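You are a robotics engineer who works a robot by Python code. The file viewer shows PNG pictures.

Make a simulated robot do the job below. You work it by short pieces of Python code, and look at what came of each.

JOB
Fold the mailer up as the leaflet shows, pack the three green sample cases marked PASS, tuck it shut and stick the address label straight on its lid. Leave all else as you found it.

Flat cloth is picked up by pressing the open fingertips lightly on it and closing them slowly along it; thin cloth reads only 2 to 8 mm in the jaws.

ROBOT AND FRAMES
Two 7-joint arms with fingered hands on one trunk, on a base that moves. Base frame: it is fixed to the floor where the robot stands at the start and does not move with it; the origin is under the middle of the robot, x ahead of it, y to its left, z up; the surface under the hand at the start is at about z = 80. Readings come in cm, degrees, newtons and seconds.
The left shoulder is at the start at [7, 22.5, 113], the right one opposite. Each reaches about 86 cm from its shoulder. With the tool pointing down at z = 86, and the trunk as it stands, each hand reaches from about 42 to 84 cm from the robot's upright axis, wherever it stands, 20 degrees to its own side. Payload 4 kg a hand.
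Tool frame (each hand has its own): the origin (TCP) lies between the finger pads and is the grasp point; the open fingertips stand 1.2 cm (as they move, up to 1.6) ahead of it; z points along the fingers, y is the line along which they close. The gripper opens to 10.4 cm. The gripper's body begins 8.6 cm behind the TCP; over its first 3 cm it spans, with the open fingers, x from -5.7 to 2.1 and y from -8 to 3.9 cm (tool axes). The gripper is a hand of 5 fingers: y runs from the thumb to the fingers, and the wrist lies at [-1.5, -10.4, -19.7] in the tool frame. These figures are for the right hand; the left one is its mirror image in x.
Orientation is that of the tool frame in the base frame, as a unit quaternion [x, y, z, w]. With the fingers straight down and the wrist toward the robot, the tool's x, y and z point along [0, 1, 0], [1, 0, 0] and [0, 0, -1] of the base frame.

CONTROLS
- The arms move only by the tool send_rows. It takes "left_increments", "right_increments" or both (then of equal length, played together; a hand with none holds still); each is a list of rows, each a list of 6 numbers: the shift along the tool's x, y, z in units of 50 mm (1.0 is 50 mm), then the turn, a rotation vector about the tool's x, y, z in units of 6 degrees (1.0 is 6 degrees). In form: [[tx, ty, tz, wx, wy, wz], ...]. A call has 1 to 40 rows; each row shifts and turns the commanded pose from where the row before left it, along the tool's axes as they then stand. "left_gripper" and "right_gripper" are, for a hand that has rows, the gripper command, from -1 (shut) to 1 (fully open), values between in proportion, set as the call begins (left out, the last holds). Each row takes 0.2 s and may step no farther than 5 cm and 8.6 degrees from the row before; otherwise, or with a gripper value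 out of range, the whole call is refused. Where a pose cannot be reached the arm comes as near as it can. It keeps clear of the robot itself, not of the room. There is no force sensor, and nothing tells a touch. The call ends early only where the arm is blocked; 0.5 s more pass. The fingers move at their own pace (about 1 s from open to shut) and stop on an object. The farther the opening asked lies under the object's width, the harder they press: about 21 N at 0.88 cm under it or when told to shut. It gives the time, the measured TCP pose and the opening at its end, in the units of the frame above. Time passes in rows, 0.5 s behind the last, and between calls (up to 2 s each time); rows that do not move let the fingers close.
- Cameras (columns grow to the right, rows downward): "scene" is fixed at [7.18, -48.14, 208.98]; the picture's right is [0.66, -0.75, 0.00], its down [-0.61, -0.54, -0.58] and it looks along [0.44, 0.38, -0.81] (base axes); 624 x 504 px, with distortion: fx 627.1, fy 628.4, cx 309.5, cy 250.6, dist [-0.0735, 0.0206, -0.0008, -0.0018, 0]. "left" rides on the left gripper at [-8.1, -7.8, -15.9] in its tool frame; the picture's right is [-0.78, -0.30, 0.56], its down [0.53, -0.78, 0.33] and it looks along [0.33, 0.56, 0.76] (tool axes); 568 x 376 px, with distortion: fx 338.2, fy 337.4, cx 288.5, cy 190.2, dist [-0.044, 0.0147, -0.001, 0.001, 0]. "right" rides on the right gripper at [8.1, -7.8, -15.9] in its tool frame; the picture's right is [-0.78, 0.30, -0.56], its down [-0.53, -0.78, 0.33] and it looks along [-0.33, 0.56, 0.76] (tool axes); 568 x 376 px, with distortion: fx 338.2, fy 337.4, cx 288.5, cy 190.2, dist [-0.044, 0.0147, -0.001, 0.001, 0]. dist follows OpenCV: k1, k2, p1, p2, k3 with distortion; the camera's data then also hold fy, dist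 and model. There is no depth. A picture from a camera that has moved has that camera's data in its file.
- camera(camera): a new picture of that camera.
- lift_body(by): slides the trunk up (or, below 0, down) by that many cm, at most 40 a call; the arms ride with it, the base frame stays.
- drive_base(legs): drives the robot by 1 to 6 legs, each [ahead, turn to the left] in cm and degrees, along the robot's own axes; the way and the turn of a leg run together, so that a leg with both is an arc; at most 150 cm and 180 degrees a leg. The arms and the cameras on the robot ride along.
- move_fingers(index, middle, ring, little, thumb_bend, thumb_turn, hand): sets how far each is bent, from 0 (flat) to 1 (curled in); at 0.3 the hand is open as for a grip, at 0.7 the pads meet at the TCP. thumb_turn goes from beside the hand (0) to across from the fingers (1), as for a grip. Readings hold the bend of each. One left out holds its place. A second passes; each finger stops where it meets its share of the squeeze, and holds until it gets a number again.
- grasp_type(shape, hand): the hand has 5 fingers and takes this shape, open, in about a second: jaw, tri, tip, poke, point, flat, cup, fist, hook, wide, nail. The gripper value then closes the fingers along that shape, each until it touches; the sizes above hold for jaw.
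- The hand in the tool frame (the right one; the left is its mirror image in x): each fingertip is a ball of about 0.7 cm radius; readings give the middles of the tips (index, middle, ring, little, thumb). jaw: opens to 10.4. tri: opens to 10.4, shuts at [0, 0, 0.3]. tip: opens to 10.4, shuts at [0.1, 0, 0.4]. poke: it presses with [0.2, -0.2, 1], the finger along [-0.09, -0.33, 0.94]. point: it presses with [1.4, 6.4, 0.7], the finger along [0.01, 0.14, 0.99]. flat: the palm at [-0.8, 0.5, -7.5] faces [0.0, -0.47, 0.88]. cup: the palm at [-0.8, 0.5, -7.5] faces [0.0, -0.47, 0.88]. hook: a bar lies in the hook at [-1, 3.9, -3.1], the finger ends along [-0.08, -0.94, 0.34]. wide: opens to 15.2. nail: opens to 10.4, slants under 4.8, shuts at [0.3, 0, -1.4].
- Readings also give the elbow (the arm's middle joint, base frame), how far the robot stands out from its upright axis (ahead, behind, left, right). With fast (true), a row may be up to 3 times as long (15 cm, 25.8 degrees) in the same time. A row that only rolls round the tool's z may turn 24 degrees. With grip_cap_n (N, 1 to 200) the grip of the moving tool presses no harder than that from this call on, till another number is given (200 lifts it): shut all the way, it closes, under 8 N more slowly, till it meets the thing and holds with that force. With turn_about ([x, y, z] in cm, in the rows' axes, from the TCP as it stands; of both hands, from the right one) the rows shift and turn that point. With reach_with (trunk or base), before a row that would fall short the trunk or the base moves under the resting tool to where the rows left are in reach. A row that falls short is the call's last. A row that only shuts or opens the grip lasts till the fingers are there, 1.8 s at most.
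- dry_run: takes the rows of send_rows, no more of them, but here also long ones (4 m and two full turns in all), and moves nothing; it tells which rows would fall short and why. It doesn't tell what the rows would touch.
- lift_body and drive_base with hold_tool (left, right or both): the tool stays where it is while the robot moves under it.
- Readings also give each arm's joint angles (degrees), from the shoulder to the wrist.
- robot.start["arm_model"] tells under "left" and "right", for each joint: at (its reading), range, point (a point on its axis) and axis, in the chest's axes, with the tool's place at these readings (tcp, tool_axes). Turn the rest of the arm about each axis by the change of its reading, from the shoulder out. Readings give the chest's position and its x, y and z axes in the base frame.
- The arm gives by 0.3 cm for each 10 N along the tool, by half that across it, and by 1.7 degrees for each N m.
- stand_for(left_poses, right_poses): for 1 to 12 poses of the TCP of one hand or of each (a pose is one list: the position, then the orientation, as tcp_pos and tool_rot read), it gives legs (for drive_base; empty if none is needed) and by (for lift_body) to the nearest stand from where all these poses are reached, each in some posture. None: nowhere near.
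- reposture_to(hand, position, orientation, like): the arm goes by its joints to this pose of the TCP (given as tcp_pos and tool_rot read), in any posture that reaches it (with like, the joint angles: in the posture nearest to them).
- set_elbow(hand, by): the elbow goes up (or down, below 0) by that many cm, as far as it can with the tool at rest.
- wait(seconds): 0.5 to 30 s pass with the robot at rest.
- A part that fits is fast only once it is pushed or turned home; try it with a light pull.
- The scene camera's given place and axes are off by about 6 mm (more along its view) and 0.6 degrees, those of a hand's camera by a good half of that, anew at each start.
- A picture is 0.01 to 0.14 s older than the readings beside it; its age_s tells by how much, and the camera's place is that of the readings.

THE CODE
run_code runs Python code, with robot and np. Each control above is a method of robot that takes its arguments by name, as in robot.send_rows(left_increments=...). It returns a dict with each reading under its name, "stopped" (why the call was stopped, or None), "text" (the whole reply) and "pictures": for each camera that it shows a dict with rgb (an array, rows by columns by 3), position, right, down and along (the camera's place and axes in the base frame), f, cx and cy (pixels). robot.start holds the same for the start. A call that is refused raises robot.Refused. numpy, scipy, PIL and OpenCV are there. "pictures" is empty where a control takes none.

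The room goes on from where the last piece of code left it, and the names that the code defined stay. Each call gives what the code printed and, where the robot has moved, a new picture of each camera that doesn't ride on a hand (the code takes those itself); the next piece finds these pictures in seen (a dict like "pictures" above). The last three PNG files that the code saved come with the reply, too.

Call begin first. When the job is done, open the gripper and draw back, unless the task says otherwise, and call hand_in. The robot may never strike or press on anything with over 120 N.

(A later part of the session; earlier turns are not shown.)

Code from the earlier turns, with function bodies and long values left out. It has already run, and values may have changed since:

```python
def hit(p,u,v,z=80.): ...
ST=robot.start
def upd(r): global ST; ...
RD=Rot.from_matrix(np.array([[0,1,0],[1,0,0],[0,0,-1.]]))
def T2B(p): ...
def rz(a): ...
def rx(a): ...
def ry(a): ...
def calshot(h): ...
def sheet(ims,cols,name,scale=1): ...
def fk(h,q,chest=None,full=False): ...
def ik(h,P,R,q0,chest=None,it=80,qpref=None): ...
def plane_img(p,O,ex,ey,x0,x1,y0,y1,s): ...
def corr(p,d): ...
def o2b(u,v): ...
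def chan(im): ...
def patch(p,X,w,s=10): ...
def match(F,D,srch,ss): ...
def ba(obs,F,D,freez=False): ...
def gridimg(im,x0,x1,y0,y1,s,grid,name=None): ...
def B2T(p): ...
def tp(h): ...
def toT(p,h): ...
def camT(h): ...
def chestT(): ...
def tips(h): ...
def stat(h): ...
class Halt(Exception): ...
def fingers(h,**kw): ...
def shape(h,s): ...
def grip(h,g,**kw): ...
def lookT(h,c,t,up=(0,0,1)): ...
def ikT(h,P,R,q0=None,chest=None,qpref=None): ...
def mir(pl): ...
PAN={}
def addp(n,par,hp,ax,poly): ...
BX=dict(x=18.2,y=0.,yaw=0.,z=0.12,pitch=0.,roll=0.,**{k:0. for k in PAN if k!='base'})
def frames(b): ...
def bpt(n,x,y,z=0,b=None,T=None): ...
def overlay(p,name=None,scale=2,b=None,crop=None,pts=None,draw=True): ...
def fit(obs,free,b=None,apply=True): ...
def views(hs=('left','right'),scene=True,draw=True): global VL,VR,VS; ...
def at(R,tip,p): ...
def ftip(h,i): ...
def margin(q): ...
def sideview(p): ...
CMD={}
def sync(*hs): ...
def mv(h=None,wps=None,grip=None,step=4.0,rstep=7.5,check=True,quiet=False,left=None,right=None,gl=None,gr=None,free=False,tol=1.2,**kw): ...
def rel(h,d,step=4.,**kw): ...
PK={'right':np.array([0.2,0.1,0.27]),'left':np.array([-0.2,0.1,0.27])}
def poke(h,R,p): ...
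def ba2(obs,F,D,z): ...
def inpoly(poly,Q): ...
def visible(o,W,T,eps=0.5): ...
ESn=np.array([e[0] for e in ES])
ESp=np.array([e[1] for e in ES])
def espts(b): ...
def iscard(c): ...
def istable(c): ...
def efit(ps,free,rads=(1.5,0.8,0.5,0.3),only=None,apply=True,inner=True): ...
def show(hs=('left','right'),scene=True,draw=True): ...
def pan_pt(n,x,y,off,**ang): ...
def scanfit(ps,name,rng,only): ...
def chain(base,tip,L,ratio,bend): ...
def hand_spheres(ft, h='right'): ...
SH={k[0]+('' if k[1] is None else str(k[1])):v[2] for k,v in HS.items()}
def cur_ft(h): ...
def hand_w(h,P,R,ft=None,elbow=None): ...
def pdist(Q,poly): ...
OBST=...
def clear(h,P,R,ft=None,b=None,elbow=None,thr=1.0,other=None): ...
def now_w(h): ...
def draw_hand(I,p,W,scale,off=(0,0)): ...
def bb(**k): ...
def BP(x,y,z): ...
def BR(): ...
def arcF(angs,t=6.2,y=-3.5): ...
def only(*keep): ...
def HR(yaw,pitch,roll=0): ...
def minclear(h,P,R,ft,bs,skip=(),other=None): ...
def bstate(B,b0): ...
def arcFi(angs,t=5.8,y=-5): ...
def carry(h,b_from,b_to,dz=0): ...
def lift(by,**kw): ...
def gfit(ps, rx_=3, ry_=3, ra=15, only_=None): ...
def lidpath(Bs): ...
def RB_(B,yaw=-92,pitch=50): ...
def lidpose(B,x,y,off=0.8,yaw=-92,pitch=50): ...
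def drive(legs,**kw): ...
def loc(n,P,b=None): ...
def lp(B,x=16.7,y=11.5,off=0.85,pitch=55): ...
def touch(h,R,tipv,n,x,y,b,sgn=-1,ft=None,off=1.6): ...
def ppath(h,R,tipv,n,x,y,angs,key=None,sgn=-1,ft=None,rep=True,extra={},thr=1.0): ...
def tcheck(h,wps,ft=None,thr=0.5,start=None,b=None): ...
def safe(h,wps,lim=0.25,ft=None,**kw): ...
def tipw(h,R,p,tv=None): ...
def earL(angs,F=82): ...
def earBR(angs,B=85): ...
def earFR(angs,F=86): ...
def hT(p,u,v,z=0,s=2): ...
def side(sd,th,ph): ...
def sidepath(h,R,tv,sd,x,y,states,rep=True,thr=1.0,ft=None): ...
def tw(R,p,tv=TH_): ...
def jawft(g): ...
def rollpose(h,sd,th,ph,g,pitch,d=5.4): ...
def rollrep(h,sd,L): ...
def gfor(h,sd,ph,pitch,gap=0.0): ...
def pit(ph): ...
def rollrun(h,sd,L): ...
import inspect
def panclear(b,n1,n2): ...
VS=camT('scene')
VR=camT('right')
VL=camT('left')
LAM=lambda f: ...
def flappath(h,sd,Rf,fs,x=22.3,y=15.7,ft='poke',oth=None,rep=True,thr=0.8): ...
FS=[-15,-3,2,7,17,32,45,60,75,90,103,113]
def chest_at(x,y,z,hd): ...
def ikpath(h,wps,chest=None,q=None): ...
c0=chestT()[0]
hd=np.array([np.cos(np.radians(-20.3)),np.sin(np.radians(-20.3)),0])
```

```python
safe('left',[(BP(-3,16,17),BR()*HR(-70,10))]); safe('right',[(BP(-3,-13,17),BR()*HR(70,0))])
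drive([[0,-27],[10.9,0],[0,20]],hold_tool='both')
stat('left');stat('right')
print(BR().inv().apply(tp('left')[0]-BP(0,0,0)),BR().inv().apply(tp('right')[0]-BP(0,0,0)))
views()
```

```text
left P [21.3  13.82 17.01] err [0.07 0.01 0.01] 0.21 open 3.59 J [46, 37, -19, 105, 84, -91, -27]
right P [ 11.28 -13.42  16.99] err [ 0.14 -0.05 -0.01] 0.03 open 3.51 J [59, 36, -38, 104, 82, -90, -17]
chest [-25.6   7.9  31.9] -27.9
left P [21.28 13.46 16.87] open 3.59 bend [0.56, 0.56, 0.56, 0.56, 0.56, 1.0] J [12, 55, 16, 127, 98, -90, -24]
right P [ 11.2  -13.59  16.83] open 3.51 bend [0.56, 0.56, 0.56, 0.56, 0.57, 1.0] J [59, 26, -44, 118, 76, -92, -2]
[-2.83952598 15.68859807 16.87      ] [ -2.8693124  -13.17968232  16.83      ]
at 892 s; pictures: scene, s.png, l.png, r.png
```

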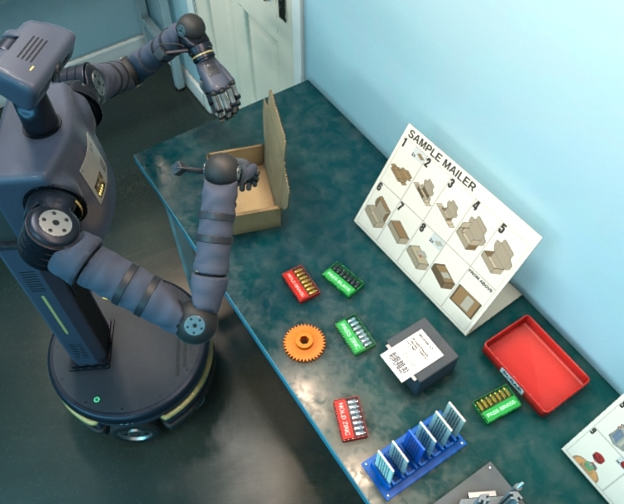

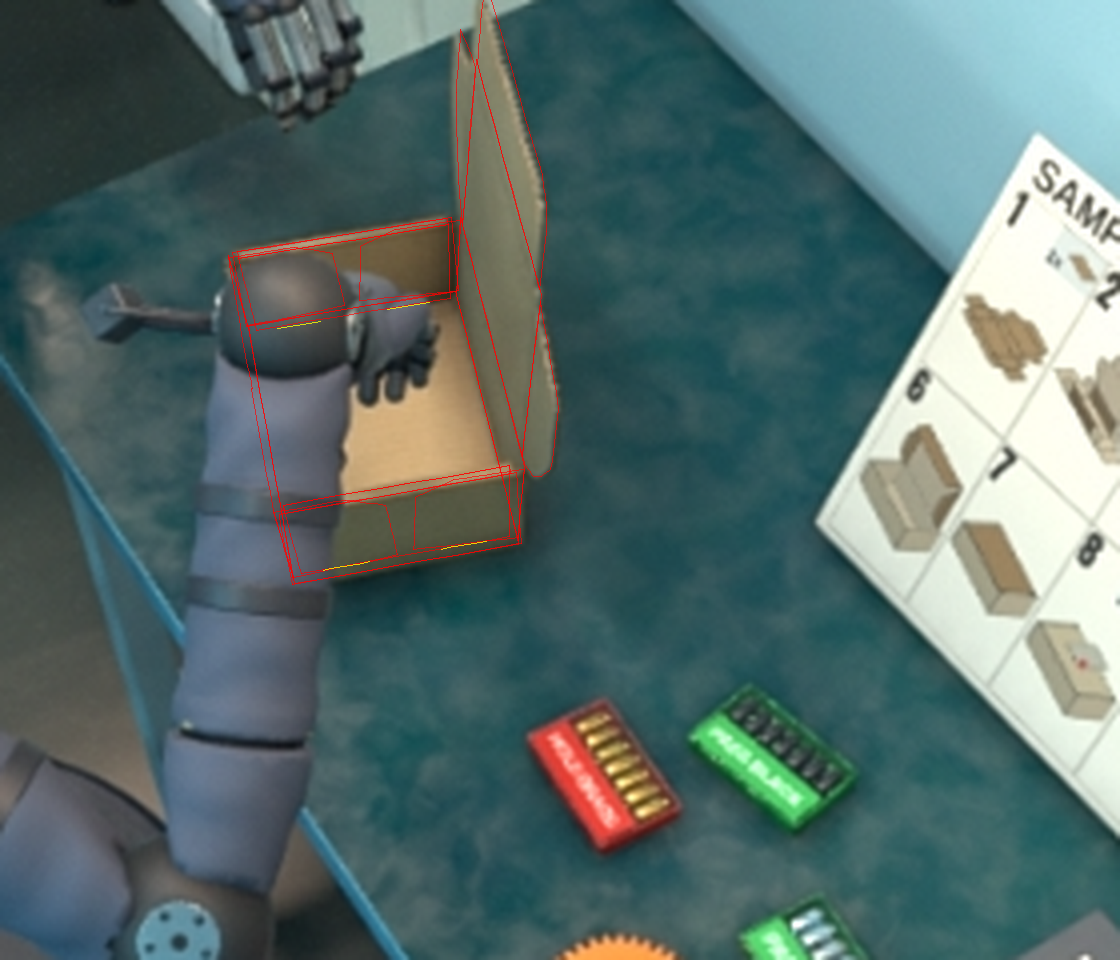

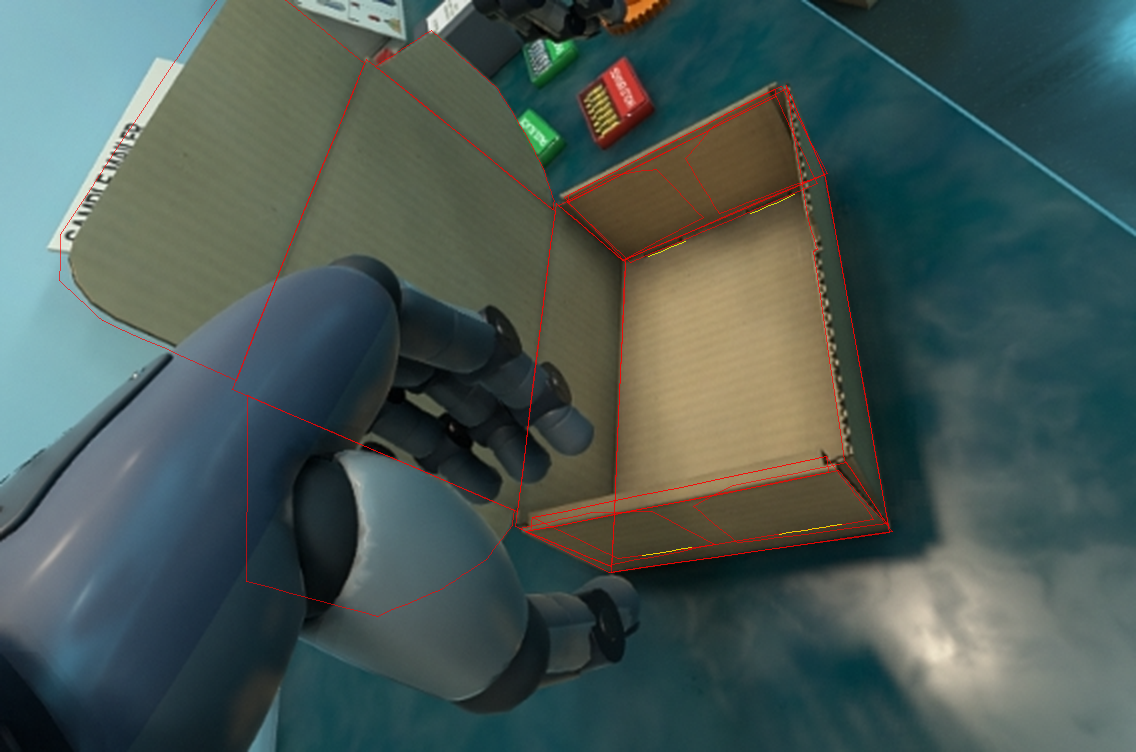

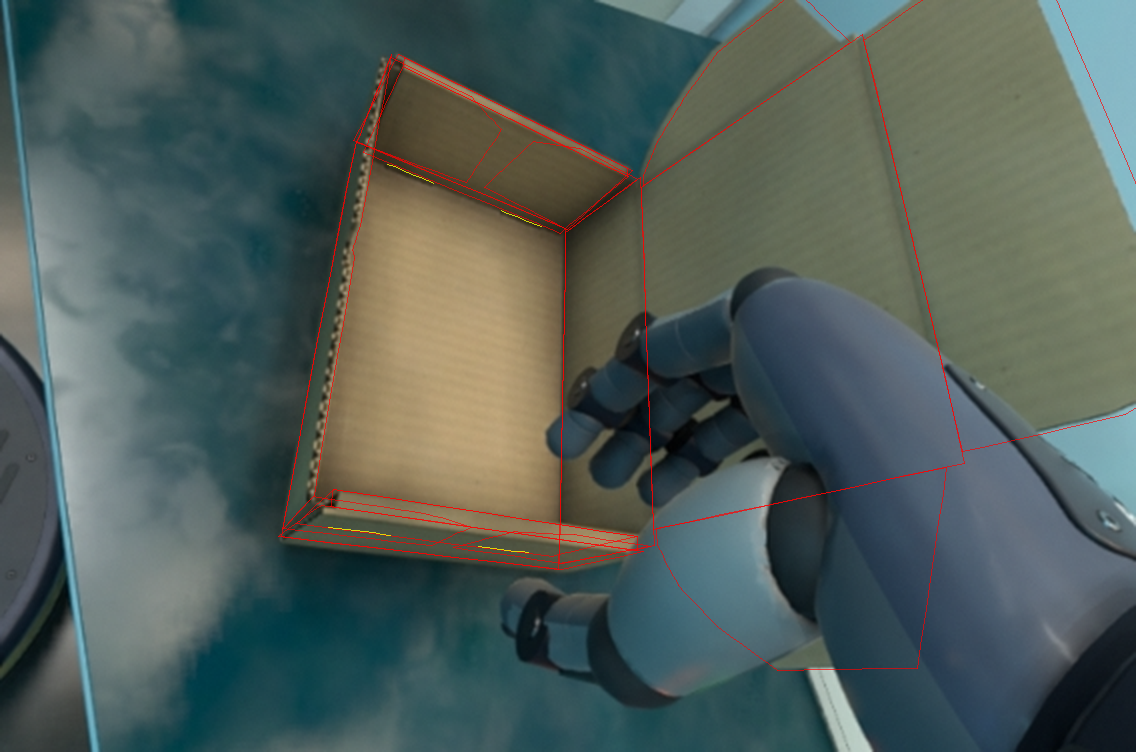

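```python
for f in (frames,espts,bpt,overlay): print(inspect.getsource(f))
print({k:(v[0],np.array(v[1]).tolist() if v[1] is not None else None,np.array(v[2]).tolist() if v[2] is not None else None) for k,v in PAN.items()})
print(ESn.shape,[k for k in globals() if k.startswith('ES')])
G1=(VS,VL,VR)
overlay(VL,'l.png',4,crop=(20,0,300,220),draw=False); overlay(VR,'r.png',4,crop=(290,0,568,280),draw=False)
```

```text
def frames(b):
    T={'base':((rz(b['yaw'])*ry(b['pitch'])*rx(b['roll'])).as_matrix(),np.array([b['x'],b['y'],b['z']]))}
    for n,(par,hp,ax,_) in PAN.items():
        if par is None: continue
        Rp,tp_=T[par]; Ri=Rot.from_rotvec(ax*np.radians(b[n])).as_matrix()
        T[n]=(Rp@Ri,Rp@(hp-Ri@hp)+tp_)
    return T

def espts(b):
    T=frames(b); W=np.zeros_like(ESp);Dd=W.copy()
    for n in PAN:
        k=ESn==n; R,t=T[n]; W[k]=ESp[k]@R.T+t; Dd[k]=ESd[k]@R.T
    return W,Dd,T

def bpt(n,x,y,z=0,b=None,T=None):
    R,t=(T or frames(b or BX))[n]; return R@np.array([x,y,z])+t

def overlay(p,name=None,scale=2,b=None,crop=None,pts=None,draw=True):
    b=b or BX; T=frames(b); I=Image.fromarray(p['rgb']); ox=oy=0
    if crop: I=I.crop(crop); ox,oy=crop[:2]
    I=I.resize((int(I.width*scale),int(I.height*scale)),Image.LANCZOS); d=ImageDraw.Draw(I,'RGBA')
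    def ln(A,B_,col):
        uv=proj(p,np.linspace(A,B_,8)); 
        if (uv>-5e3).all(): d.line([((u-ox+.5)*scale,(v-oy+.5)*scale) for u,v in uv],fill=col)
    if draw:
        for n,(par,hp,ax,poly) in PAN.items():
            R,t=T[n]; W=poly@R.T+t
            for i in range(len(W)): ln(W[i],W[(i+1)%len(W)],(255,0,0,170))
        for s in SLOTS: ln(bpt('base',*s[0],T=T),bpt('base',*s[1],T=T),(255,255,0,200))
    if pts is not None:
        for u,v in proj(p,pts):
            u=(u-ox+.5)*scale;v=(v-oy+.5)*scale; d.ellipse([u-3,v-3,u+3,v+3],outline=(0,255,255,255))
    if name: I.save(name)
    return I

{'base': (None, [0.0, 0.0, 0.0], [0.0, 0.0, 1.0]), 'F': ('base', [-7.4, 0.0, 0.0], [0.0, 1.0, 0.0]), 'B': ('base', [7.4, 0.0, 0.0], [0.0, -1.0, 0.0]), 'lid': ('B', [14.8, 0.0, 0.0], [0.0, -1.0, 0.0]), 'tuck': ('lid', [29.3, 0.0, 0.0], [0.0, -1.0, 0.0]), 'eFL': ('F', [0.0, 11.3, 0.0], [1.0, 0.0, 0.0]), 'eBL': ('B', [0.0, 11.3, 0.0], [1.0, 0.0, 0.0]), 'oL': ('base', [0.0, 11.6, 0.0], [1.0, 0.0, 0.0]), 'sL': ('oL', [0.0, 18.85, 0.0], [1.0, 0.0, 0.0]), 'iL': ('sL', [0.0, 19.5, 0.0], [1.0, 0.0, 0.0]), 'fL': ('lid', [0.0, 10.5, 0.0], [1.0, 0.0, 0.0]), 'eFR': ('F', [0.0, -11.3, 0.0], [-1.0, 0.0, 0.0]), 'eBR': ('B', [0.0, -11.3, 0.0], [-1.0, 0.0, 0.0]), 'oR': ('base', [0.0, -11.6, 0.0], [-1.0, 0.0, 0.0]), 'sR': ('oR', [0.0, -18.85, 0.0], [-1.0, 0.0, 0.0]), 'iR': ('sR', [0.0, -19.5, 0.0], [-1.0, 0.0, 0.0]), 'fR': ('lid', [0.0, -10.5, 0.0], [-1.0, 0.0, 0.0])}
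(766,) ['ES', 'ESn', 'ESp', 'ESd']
at 892 s; pictures: l.png, r.png
```

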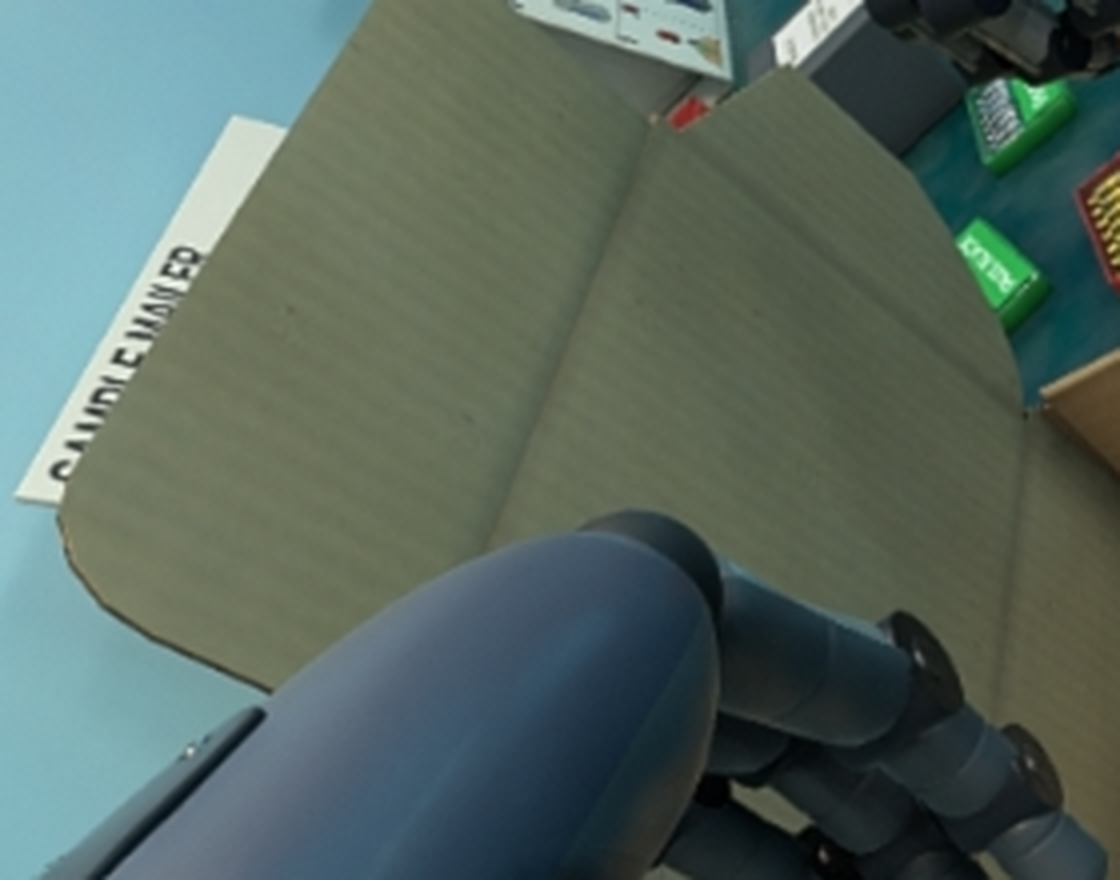

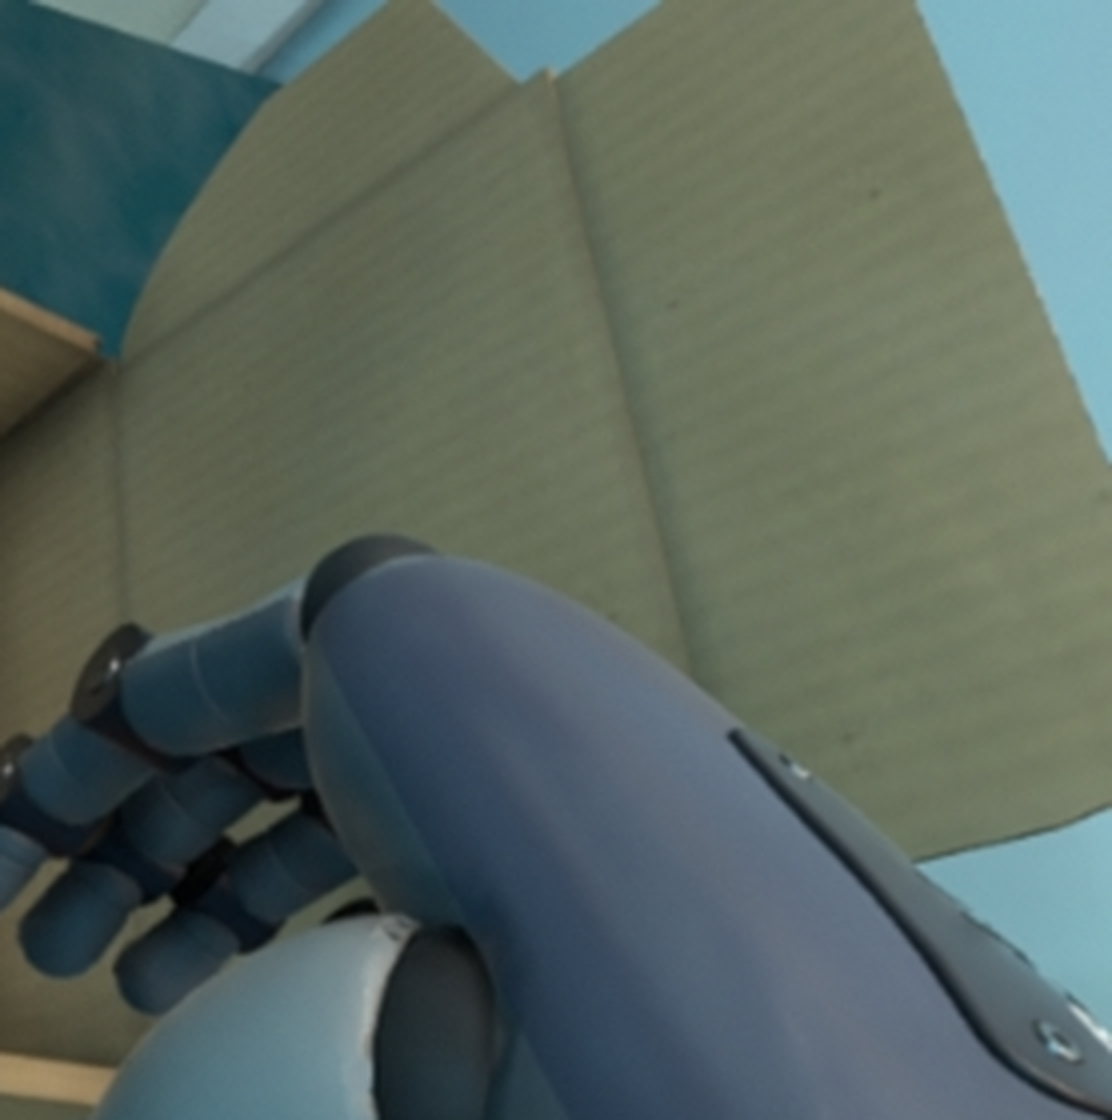

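```python
pl=PAN['tuck'][3]; pl[pl[:,0]>33,0]-=0.3
k=(ESn=='tuck')&(ESp[:,0]>33); ESp[k,0]-=0.3
BX.update(B=86,lid=-3.5)
efit(list(G1),['x','y','yaw','lid','F','B'],rads=(0.5,0.3))
Rh=BR()*HR(70,0)
safe('right',[(BP(-1,0,13),Rh)],grip=0.4); upd(robot.wait(seconds=1))
safe('right',[(BP(-1,0,2.3),Rh)])
mv('right',[(BP(-1,0,0.75),Rh,0.5)])
shape('left','poke')
oth=now_w('right')
for y0,y1,pt in [(-100,-70,40),(-110,-70,50),(-110,-70,40),(-100,-65,45)]:
    print(y0,y1,pt,end=' '); fp=flappath('left','L',lambda f:HR(np.interp(f,[0,113],[y0,y1]),pt),FS,oth=oth); print(ikpath('left',fp[::-1]))
```

```text
{'x': 18.48, 'y': -2.29, 'yaw': -19.76, 'lid': -1.66, 'F': 86.24, 'B': 85.25} n [294, 217, 214] med 0.5
right P [17.52 -2.04 12.89] err [-0.01 -0.08 -0.11] 0.34 open 7.3 J [60, 7, -57, 105, 63, -86, 3]
right P [17.41 -2.04  2.22] err [-0.13 -0.08 -0.08] 0.18 open 7.31 J [50, 11, -63, 103, 55, -75, -3]
right P [17.49 -1.78  1.48] err [-0.04  0.18  0.73] 0.37 open 7.32 J [49, 11, -63, 102, 54, -74, -4]
-100 -70 40 margin 15.6 {'idx/fL': (0.0, -15), 'idxT/fL': (-0.0, 17), 'mid/fL': (0.0, 113)}
(15.6, [6, 41, 12, 118, 103, -67, -44], [47, 45, -21, 64, 126, -99, -77])
-110 -70 50 margin 2.5 {'idx/fL': (0.0, -15), 'idxT/fL': (0.0, 2), 'mid/fL': (0.76, 113)}
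(2.5, [4, 31, 18, 115, 106, -69, -52], [53, 39, -25, 48, 132, -113, -85])
-110 -70 40 margin 6.8 {'idx/fL': (-0.0, -15), 'idxT/fL': (-0.0, 7), 'mid/fL': (0.0, 113)}
(6.8, [6, 41, 12, 118, 103, -67, -44], [56, 43, -33, 54, 130, -108, -85])
-100 -65 45 margin 13.8 {'idx/fL': (0.0, -15), 'idxT/fL': (0.0, 7), 'mid/fL': (0.48, 113)}
(13.8, [2, 35, 16, 121, 100, -64, -44], [45, 42, -16, 62, 127, -101, -78])
at 898 s; pictures: scene
```

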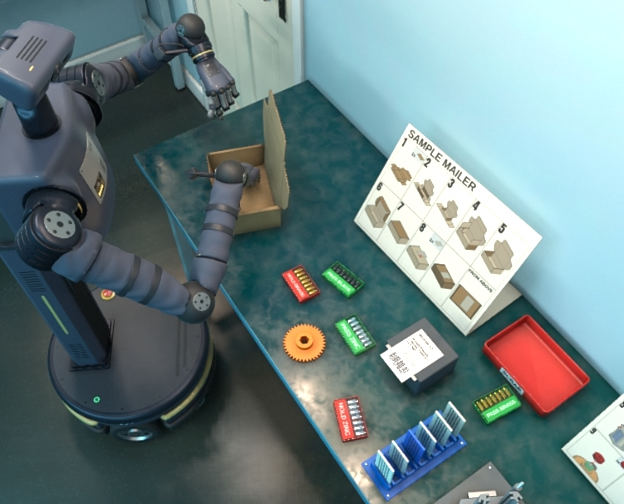

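```python
def flappath(h,sd,Rf,fs,x=22.6,y=15.7,ft='poke',oth=None,rep=True,thr=0.8):
    sg=1 if sd=='L' else -1; n='f'+sd; out=[]; worst={}; mg=999; q=None; f0=BX[n]
    for f in fs:
        b=bb(**{n:f,'lid':BX['lid']+LAM(f-f0)}); R=BR()*Rf(f)
        P,off=touch(h,R,PK[h],n,x,sg*(y-0.7*np.radians(max(f,0)*0.6)),b,-1,ft,off=1.0); out.append((P,R))
        if rep:
            q,e1,e2=ikT(h,P,R,q); mg=min(mg,margin(q) if e1<0.2 else -e1)
            for k,v in clear(h,P,R,ft,b,elbow=fk(h,q,chestT(),True)[2][3],thr=thr,other=oth).items():
                if k not in worst or v<worst[k][0]: worst[k]=(v,f)
    if rep: print('margin',round(mg,1),dict(sorted(worst.items(),key=lambda x:x[1])))
    return out
RfL=lambda f:HR(np.interp(f,[0,113],[-100,-65]),45)
fp=flappath('left','L',RfL,FS,oth=oth)
ey=BR().apply([0,1,0]); ex=BR().apply([1,0,0])
safe('left',[(BP(0,22,17),BR()*HR(-85,30)),(fp[0][0]+5*ey,fp[0][1]),fp[0]])
LID0=BX['lid']
mv('left',[(p,r,0.8) for p,r in fp[1:8]])
print('hold',(tp('right')[0]-CMD['right'][0]).round(2))
BX['fL']=60
views()
```

```text
margin 13.8 {'idx/fL': (0.0, -15), 'idxT/fL': (0.0, 7), 'mid/fL': (0.48, 113)}
CLASH {'thb/fL': (0.05, 2, 1.0), 'thbT/fL': (0.1, 2, 1.0)}
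Traceback (most recent call last):
  File "code114", line 15, in <module>
    safe('left',[(BP(0,22,17),BR()*HR(-85,30)),(fp[0][0]+5*ey,fp[0][1]),fp[0]])
    ~~~~^^^^^^^^^^^^^^^^^^^^^^^^^^^^^^^^^^^^^^^^^^^^^^^^^^^^^^^^^^^^^^^^^^^^^^^
  File "code66", line 13, in safe
    if c and min(v[0] for v in c.values())<lim: print('CLASH',c); raise Halt('clearance')
                                                                  ^^^^^^^^^^^^^^^^^^^^^^^
Halt: clearance
at 898 s; pictures: none, as the robot has not moved
```

```python
print(cur_ft('left'),SH['poke'])
def mir(h,v): v=np.array(v,float); return v*[-1,1,1] if h=='left' else v
for y0,pt,ro in [(-100,45,0),(-100,45,-20),(-100,45,20),(-108,45,0),(-100,60,0)]:
    print(y0,pt,ro)
    Rf=lambda f:rz(np.interp(f,[0,113],[y0,-65]))*rx(ro*(1-min(max(f,0),113)/113))*ry(-pt)*RD
    fq=flappath('left','L',Rf,FS,oth=oth)
    for f,(P,R) in list(zip(FS,fq))[:5]:
        b=bb(fL=max(f,-3),lid=BX['lid']+LAM(f+3)); print('  ',f,loc('fL',P+R.apply(mir('left',cur_ft('left')[4])),b).round(1),loc('fL',P+R.apply(PK['left']),b).round(1),{k:v for k,v in clear('left',P,R,cur_ft('left'),b,thr=1.5).items() if 'thb' in k})
```

```text
[[ 0.12  1.07  0.51]
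 [-0.95 -0.25 -4.58]
 [-2.55 -0.7  -5.26]
 [-3.89 -1.02 -5.35]
 [ 3.64  3.97 -3.01]] [[0.2, 0.15, 0.33], [-0.9, -0.46, -4.62], [-2.58, -0.69, -5.63], [-3.74, -0.87, -6.12], [0.53, -0.32, -4.09]]
-100 45 0
margin 13.8 {'idx/fL': (0.0, -15), 'idxT/fL': (0.0, 7), 'mid/fL': (0.48, 113)}
   -15 [27.2 15.2  1.1] [22.6 15.2 -2.9] {'thb/fL': 0.05, 'thbT/fL': 0.1}
   -3 [27.2 15.7  2.5] [22.6 15.7 -1.5] {}
   2 [27.5 16.   2.6] [22.6 15.7 -1.1] {}
   7 [27.7 16.1  2.6] [22.6 15.6 -0.8] {}
   17 [27.9 16.4  2.2] [22.6 15.6 -0.8] {'thbT/fL': 1.29, 'thb/fL': 1.31}
-100 45 -20
margin 10.9 {'idxT/fL': (-0.0, -3), 'idx/fL': (0.17, -15), 'mid/fL': (0.48, 113)}
   -15 [28.3 15.2  0.3] [22.6 15.4 -1.9] {'thb/fL': 0.39, 'thbT/fL': 0.4}
   -3 [28.3 15.4  1.4] [22.6 15.7 -0.8] {'thb/fL': 1.04, 'thbT/fL': 1.05}
   2 [28.4 15.6  1. ] [22.6 15.7 -0.8] {'thb/fL': 0.88, 'thbT/fL': 0.91}
   7 [28.5 15.7  0.8] [22.6 15.6 -0.8] {'thb/fL': 0.82, 'thbT/fL': 0.85}
   17 [28.5 15.8  0.7] [22.6 15.6 -0.8] {'thb/fL': 0.78, 'thbT/fL': 0.8}
-100 45 20
margin 15.9 {'idx/fL': (-0.0, -15), 'idxT/fL': (-0.0, 60), 'mid/fL': (0.12, 45)}
   -15 [25.6 15.1  1. ] [22.6 14.9 -4.4] {'thb/fL': -0.41, 'thbT/fL': -0.36}
   -3 [25.6 15.9  2.7] [22.6 15.7 -2.7] {'thb/fL': 1.49, 'thbT/fL': 1.5}
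   2 [26.  16.3  2.9] [22.6 15.7 -2.2] {}
   7 [26.3 16.5  3. ] [22.6 15.6 -1.8] {}
   17 [26.7 16.9  3. ] [22.6 15.6 -1.4] {}
-108 45 0
margin 6.5 {'idx/fL': (0.0, -15), 'idxT/fL': (-0.0, 7), 'mid/fL': (0.48, 113)}
   -15 [27.2 15.7  1.3] [22.6 15.3 -2.6] {'thbT/fL': 0.17, 'thb/fL': 0.25}
   -3 [27.2 16.2  2.7] [22.6 15.7 -1.3] {}
   2 [27.5 16.4  2.7] [22.6 15.7 -0.9] {}
   7 [27.7 16.6  2.5] [22.6 15.6 -0.8] {'thbT/fL': 1.48}
   17 [27.9 16.8  2.1] [22.6 15.6 -0.8] {'thbT/fL': 1.22, 'thb/fL': 1.29}
-100 60 0
margin 8.8 {'arm/table': (-0.67, 113), 'idx/fL': (0.0, -15), 'idxT/fL': (0.0, 7)}
   -15 [27.2 16.6  1.4] [22.6 15.3 -2.5] {'thbT/fL': 0.53, 'thb/fL': 0.94}
   -3 [27.2 17.   2.8] [22.6 15.7 -1.1] {}
   2 [27.5 17.3  2.6] [22.6 15.7 -0.8] {}
   7 [27.6 17.4  2.2] [22.6 15.6 -0.8] {}
   17 [27.8 17.6  1.7] [22.6 15.6 -0.8] {'thbT/fL': 1.36}
at 898 s; pictures: none, as the robot has not moved
```

```python
upd(robot.wait(seconds=2)); print(cur_ft('left'))
safe('left',[(BP(0,22,17),BR()*HR(-85,30)),(fp[0][0]+5*ey,fp[0][1]),fp[0]])
LID0=BX['lid']
mv('left',[(p,r,0.8) for p,r in fp[1:8]])
print('hold',(tp('right')[0]-CMD['right'][0]).round(2))
BX['fL']=60
views()
```

```text
[[ 0.4  -0.82  0.01]
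 [-0.9  -0.35 -4.72]
 [-2.51 -0.73 -5.48]
 [-3.65 -0.83 -6.21]
 [ 1.64  0.74 -3.79]]
left P [35.11  8.04 14.81] err [-0.03  0.09 -0.19] 0.23 open 0.02 J [44, 39, -10, 62, 122, -104, -76]
left P [28.09  9.29 16.08] err [-0.15  0.3   0.32] 0.2 open 0.02 J [12, 48, 8, 100, 123, -76, -62]
hold [-0.02  0.16  0.75]
at 906 s; pictures: scene, s.png, l.png, r.png
```

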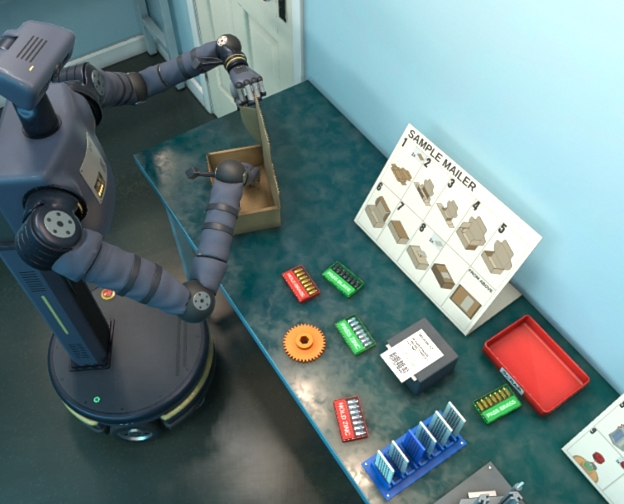

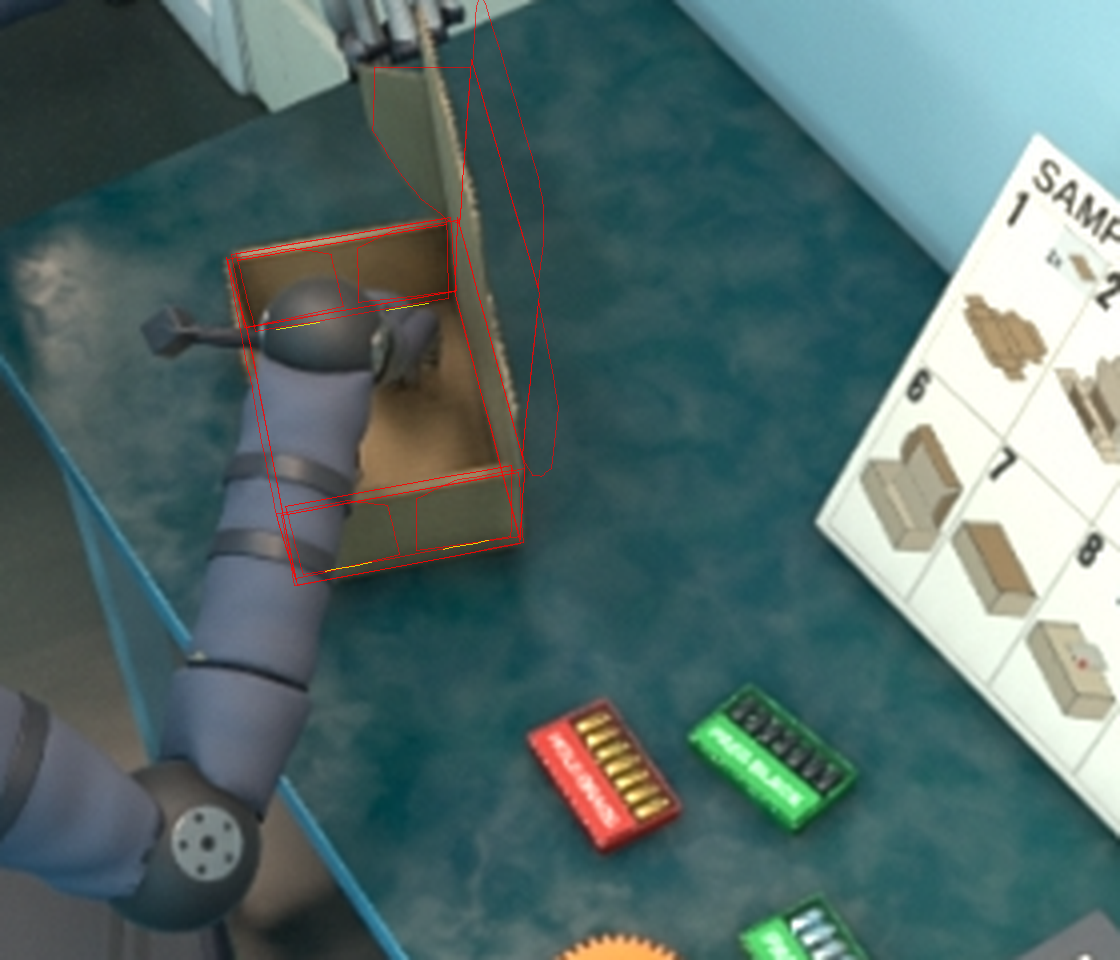

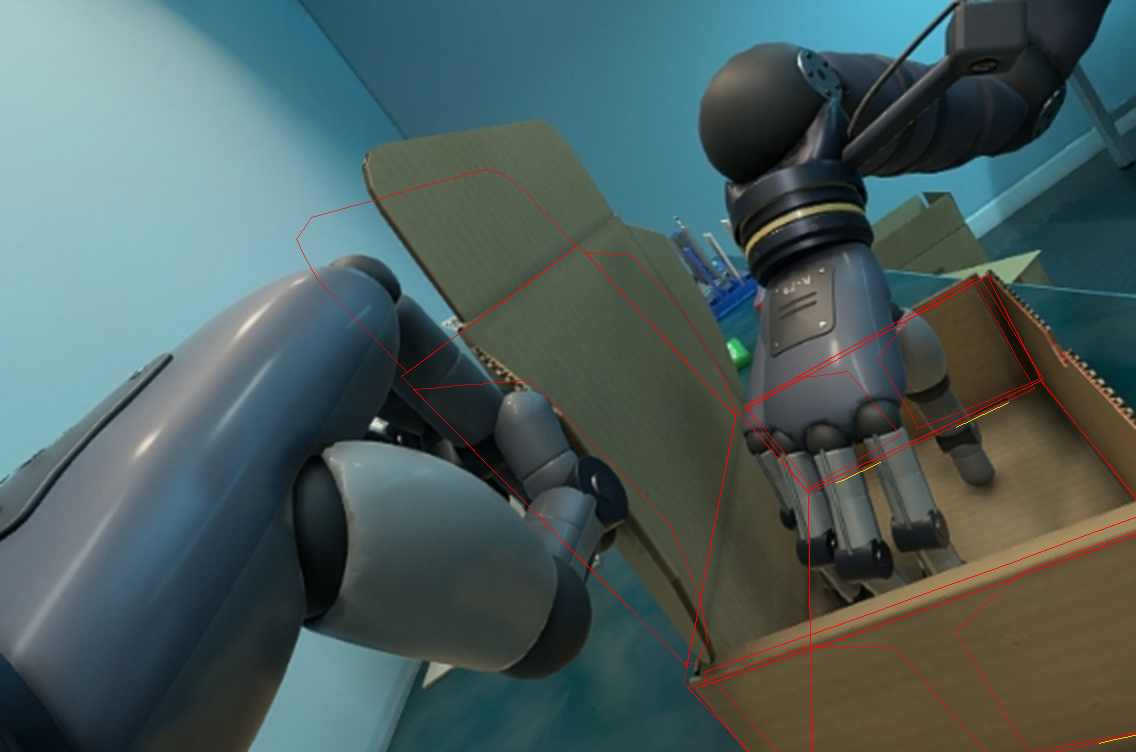

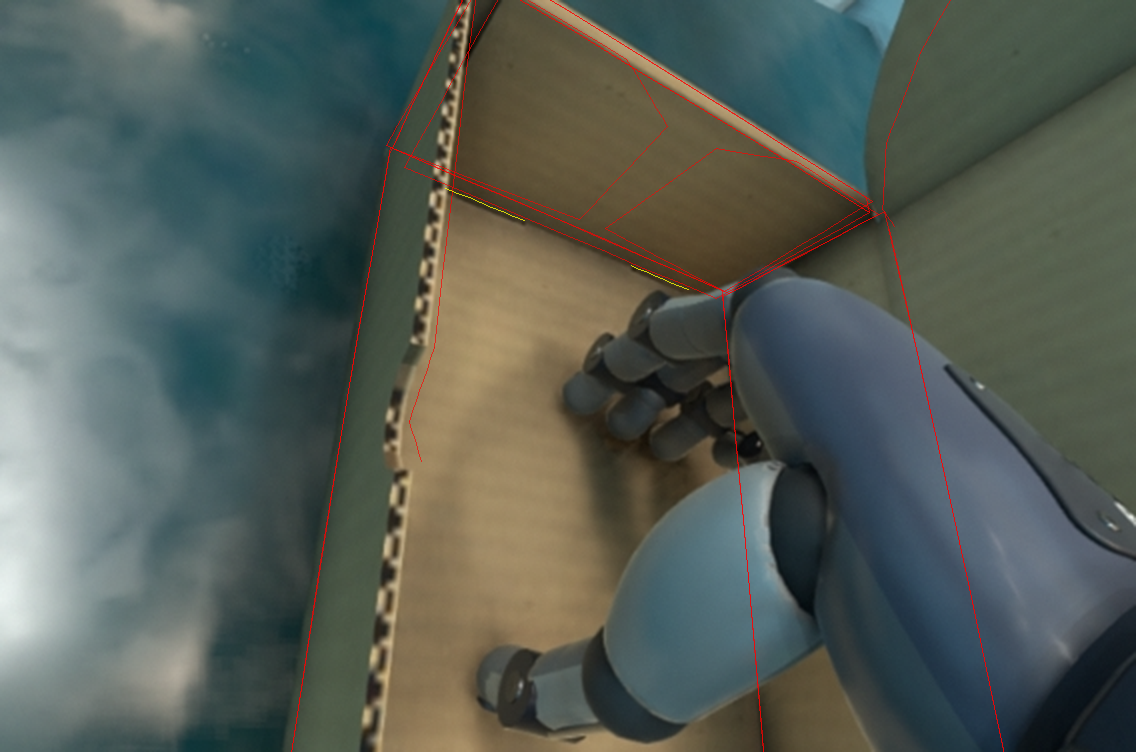

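```python
SC=(150,60,430,300)
BX.update(lid=10,fL=42)
efit([VS,VL,VR],['lid','fL'],rads=(1.5,1,0.6,0.4))
print(cur_ft('left')); P,R=tp('left')
for i in (0,1,4): print(loc('fL',P+R.apply(mir('left',cur_ft('left')[i])),BX).round(2))
print(clear('left',P,R,cur_ft('left'),thr=1.0))
views()
```

```text
{'lid': 9.15, 'fL': 43.07} n [323, 148, 105] med 0.65
[[ 0.21 -0.63  0.13]
 [-0.9  -0.35 -4.72]
 [-2.51 -0.73 -5.48]
 [-3.65 -0.83 -6.21]
 [ 1.64  0.74 -3.79]]
[23.09 15.11 -0.87]
[26.66 16.96 -3.81]
[26.94 17.21 -0.92]
{'idxT/fL': 0.07, 'thbT/fL': 0.23, 'idx/fL': 0.37, 'thb/fL': 0.58, 'mid/fL': 0.96}
at 906 s; pictures: s.png, l.png, r.png
```

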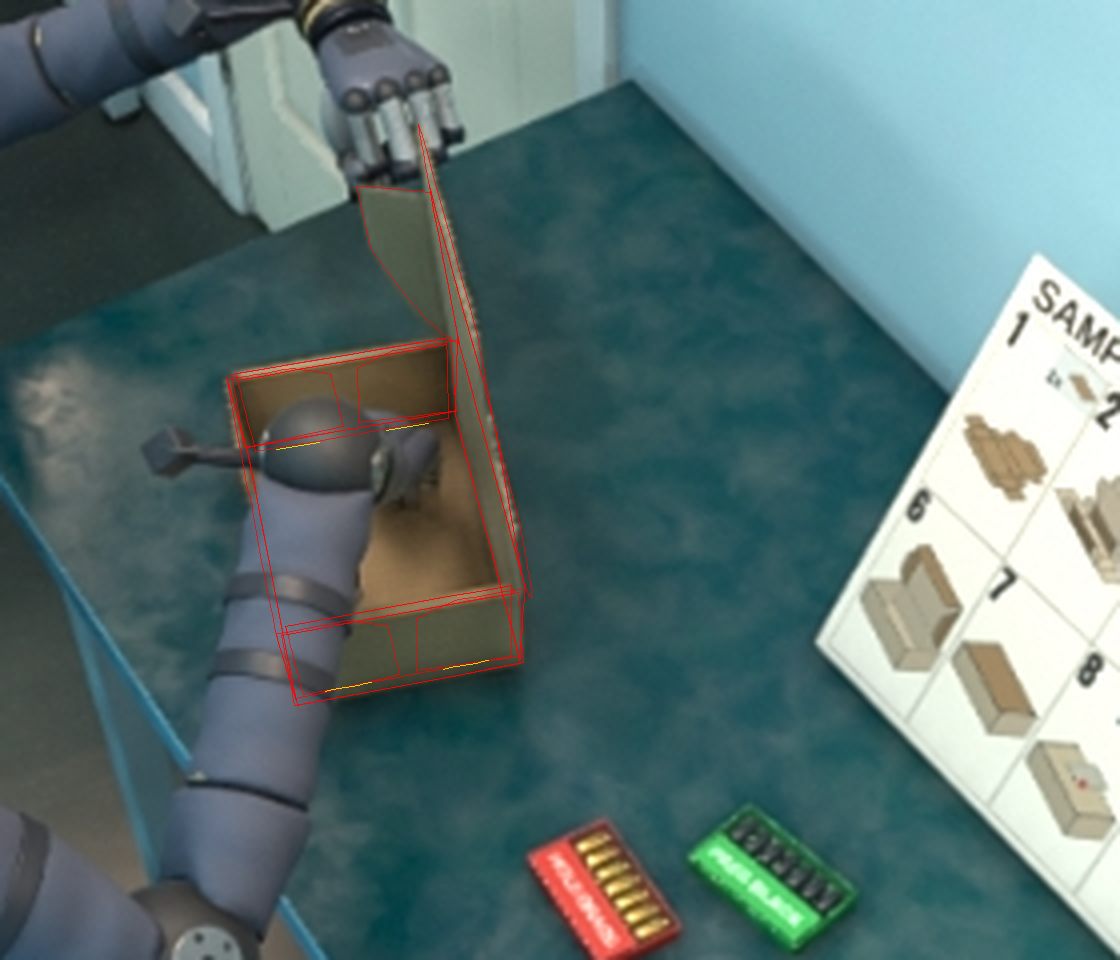

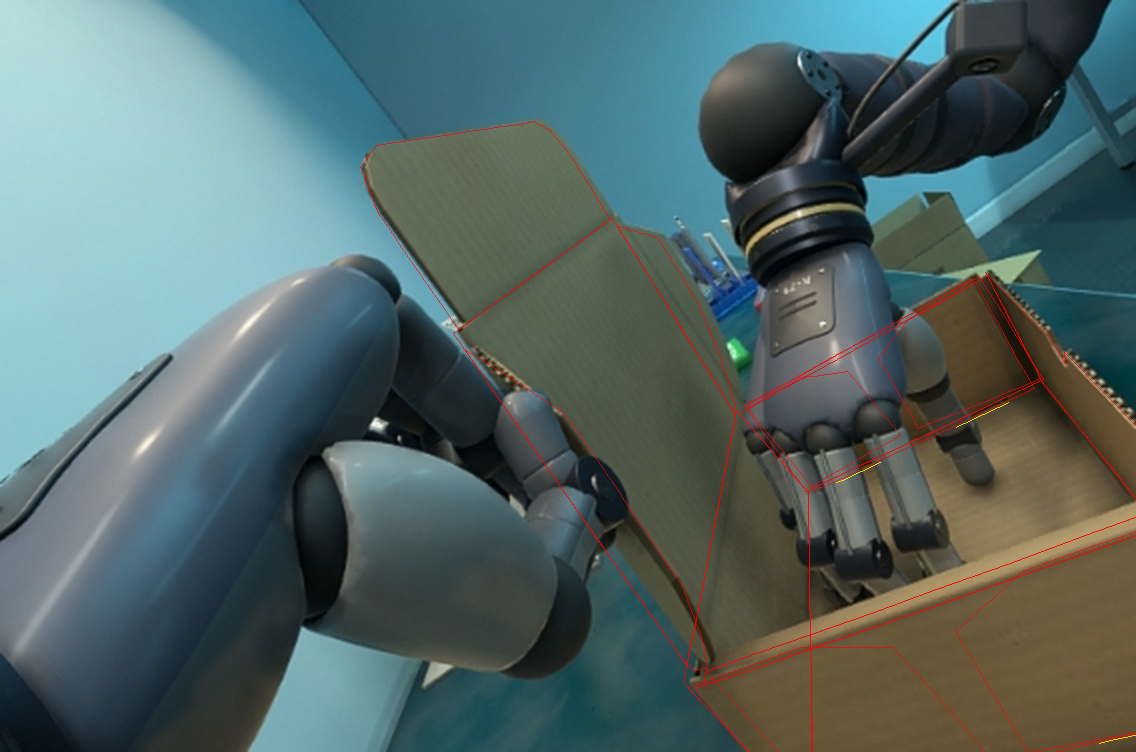

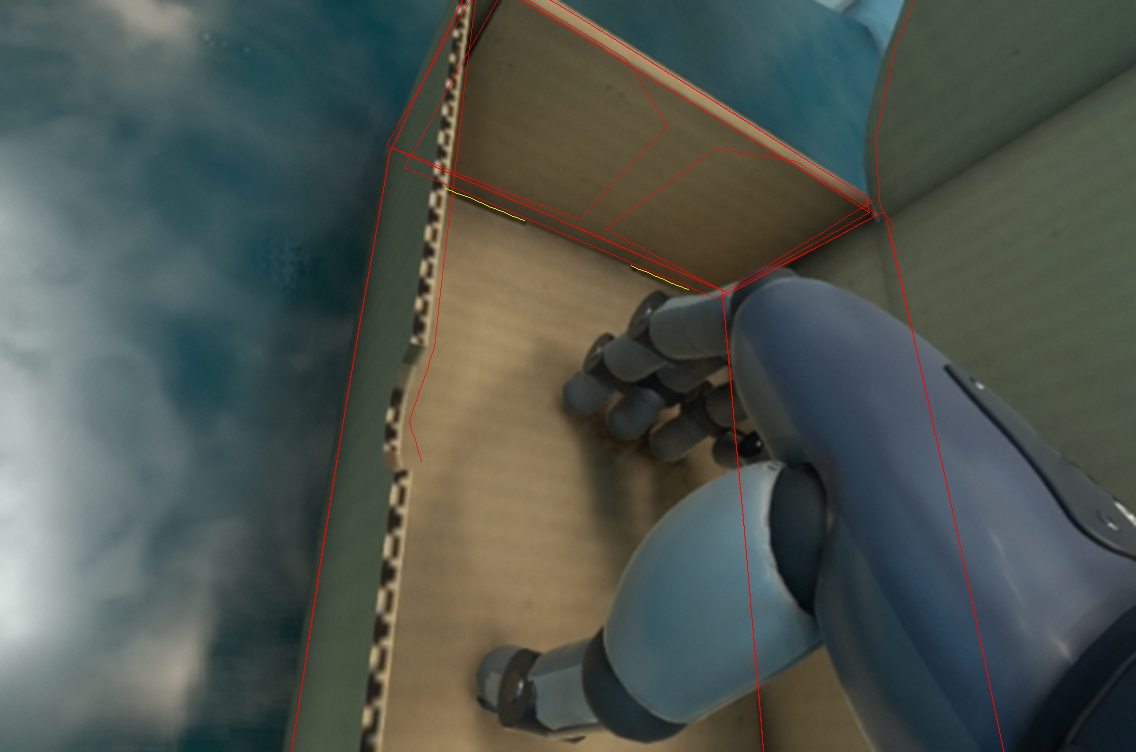

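```python
ft=cur_ft('left').copy(); tv=mir('left',ft[0])
def flap2(h,sd,Rf,fl,x,y,ft,tv,oth=None,thr=0.8):
    sg=1 if sd=='L' else -1; n='f'+sd; out=[]; worst={}; f0=fl[0][0]
    for f,l in fl:
        b=bb(**{n:f,'lid':l}); R=BR()*Rf(f)
        P=at(R,tv,bpt(n,x,sg*(y-0.7*np.radians((f-f0)*0.6)),-0.82,b=b)); out.append((P,R))
        for k,v in clear(h,P,R,ft,b,thr=thr,other=oth).items():
            if k not in worst or v<worst[k][0]: worst[k]=(v,f)
    print(dict(sorted(worst.items(),key=lambda x:x[1])),ikpath(h,out))
    return out
RfL2=lambda f:HR(np.interp(f,[43,113],[-81.4,-52]),np.interp(f,[43,113],[45,48]))
FL=[(43,9),(52,7),(62,5),(73,3),(85,1),(97,0),(106,-1),(112,-1)]
fp=flap2('left','L',RfL2,FL,23.1,15.1,ft,tv,oth)
print(fp[0][0]-CMD['left'][0])
mv('left',[(p,r,0.8) for p,r in fp[1:]])
BX.update(fL=112,lid=-1)
VS=camT('scene');VR=camT('right');VL=camT('left')
efit([VS,VL,VR],['lid','fL'],rads=(1.5,1,0.6,0.4))
P,R=tp('left'); print(loc('fL',P+R.apply(mir('left',cur_ft('left')[0])),BX).round(2),'hold',(tp('right')[0]-CMD['right'][0]).round(2))
views()
```

```text
{'idxT/fL': (0.02, 43), 'thbT/fL': (0.18, 43), 'idx/fL': (0.32, 43), 'mid/fL': (0.38, 97), 'thb/fL': (0.53, 43)} (16.3, [14, 41, 12, 101, 117, -82, -58], [-3, 34, 17, 128, 87, -53, -34])
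[-0.16962856  0.26021394  0.34314357]
left P [26.4   5.12 16.85] err [-0.14  0.11  0.15] 0.39 open 0.02 J [-7, 46, 13, 128, 93, -40, -34]
{'lid': 3.09, 'fL': 109.25} n [298, 11, 109] med 0.5
[23.66 14.16 -0.41] hold [-0.02  0.14  0.74]
at 908 s; pictures: scene, s.png, l.png, r.png
```

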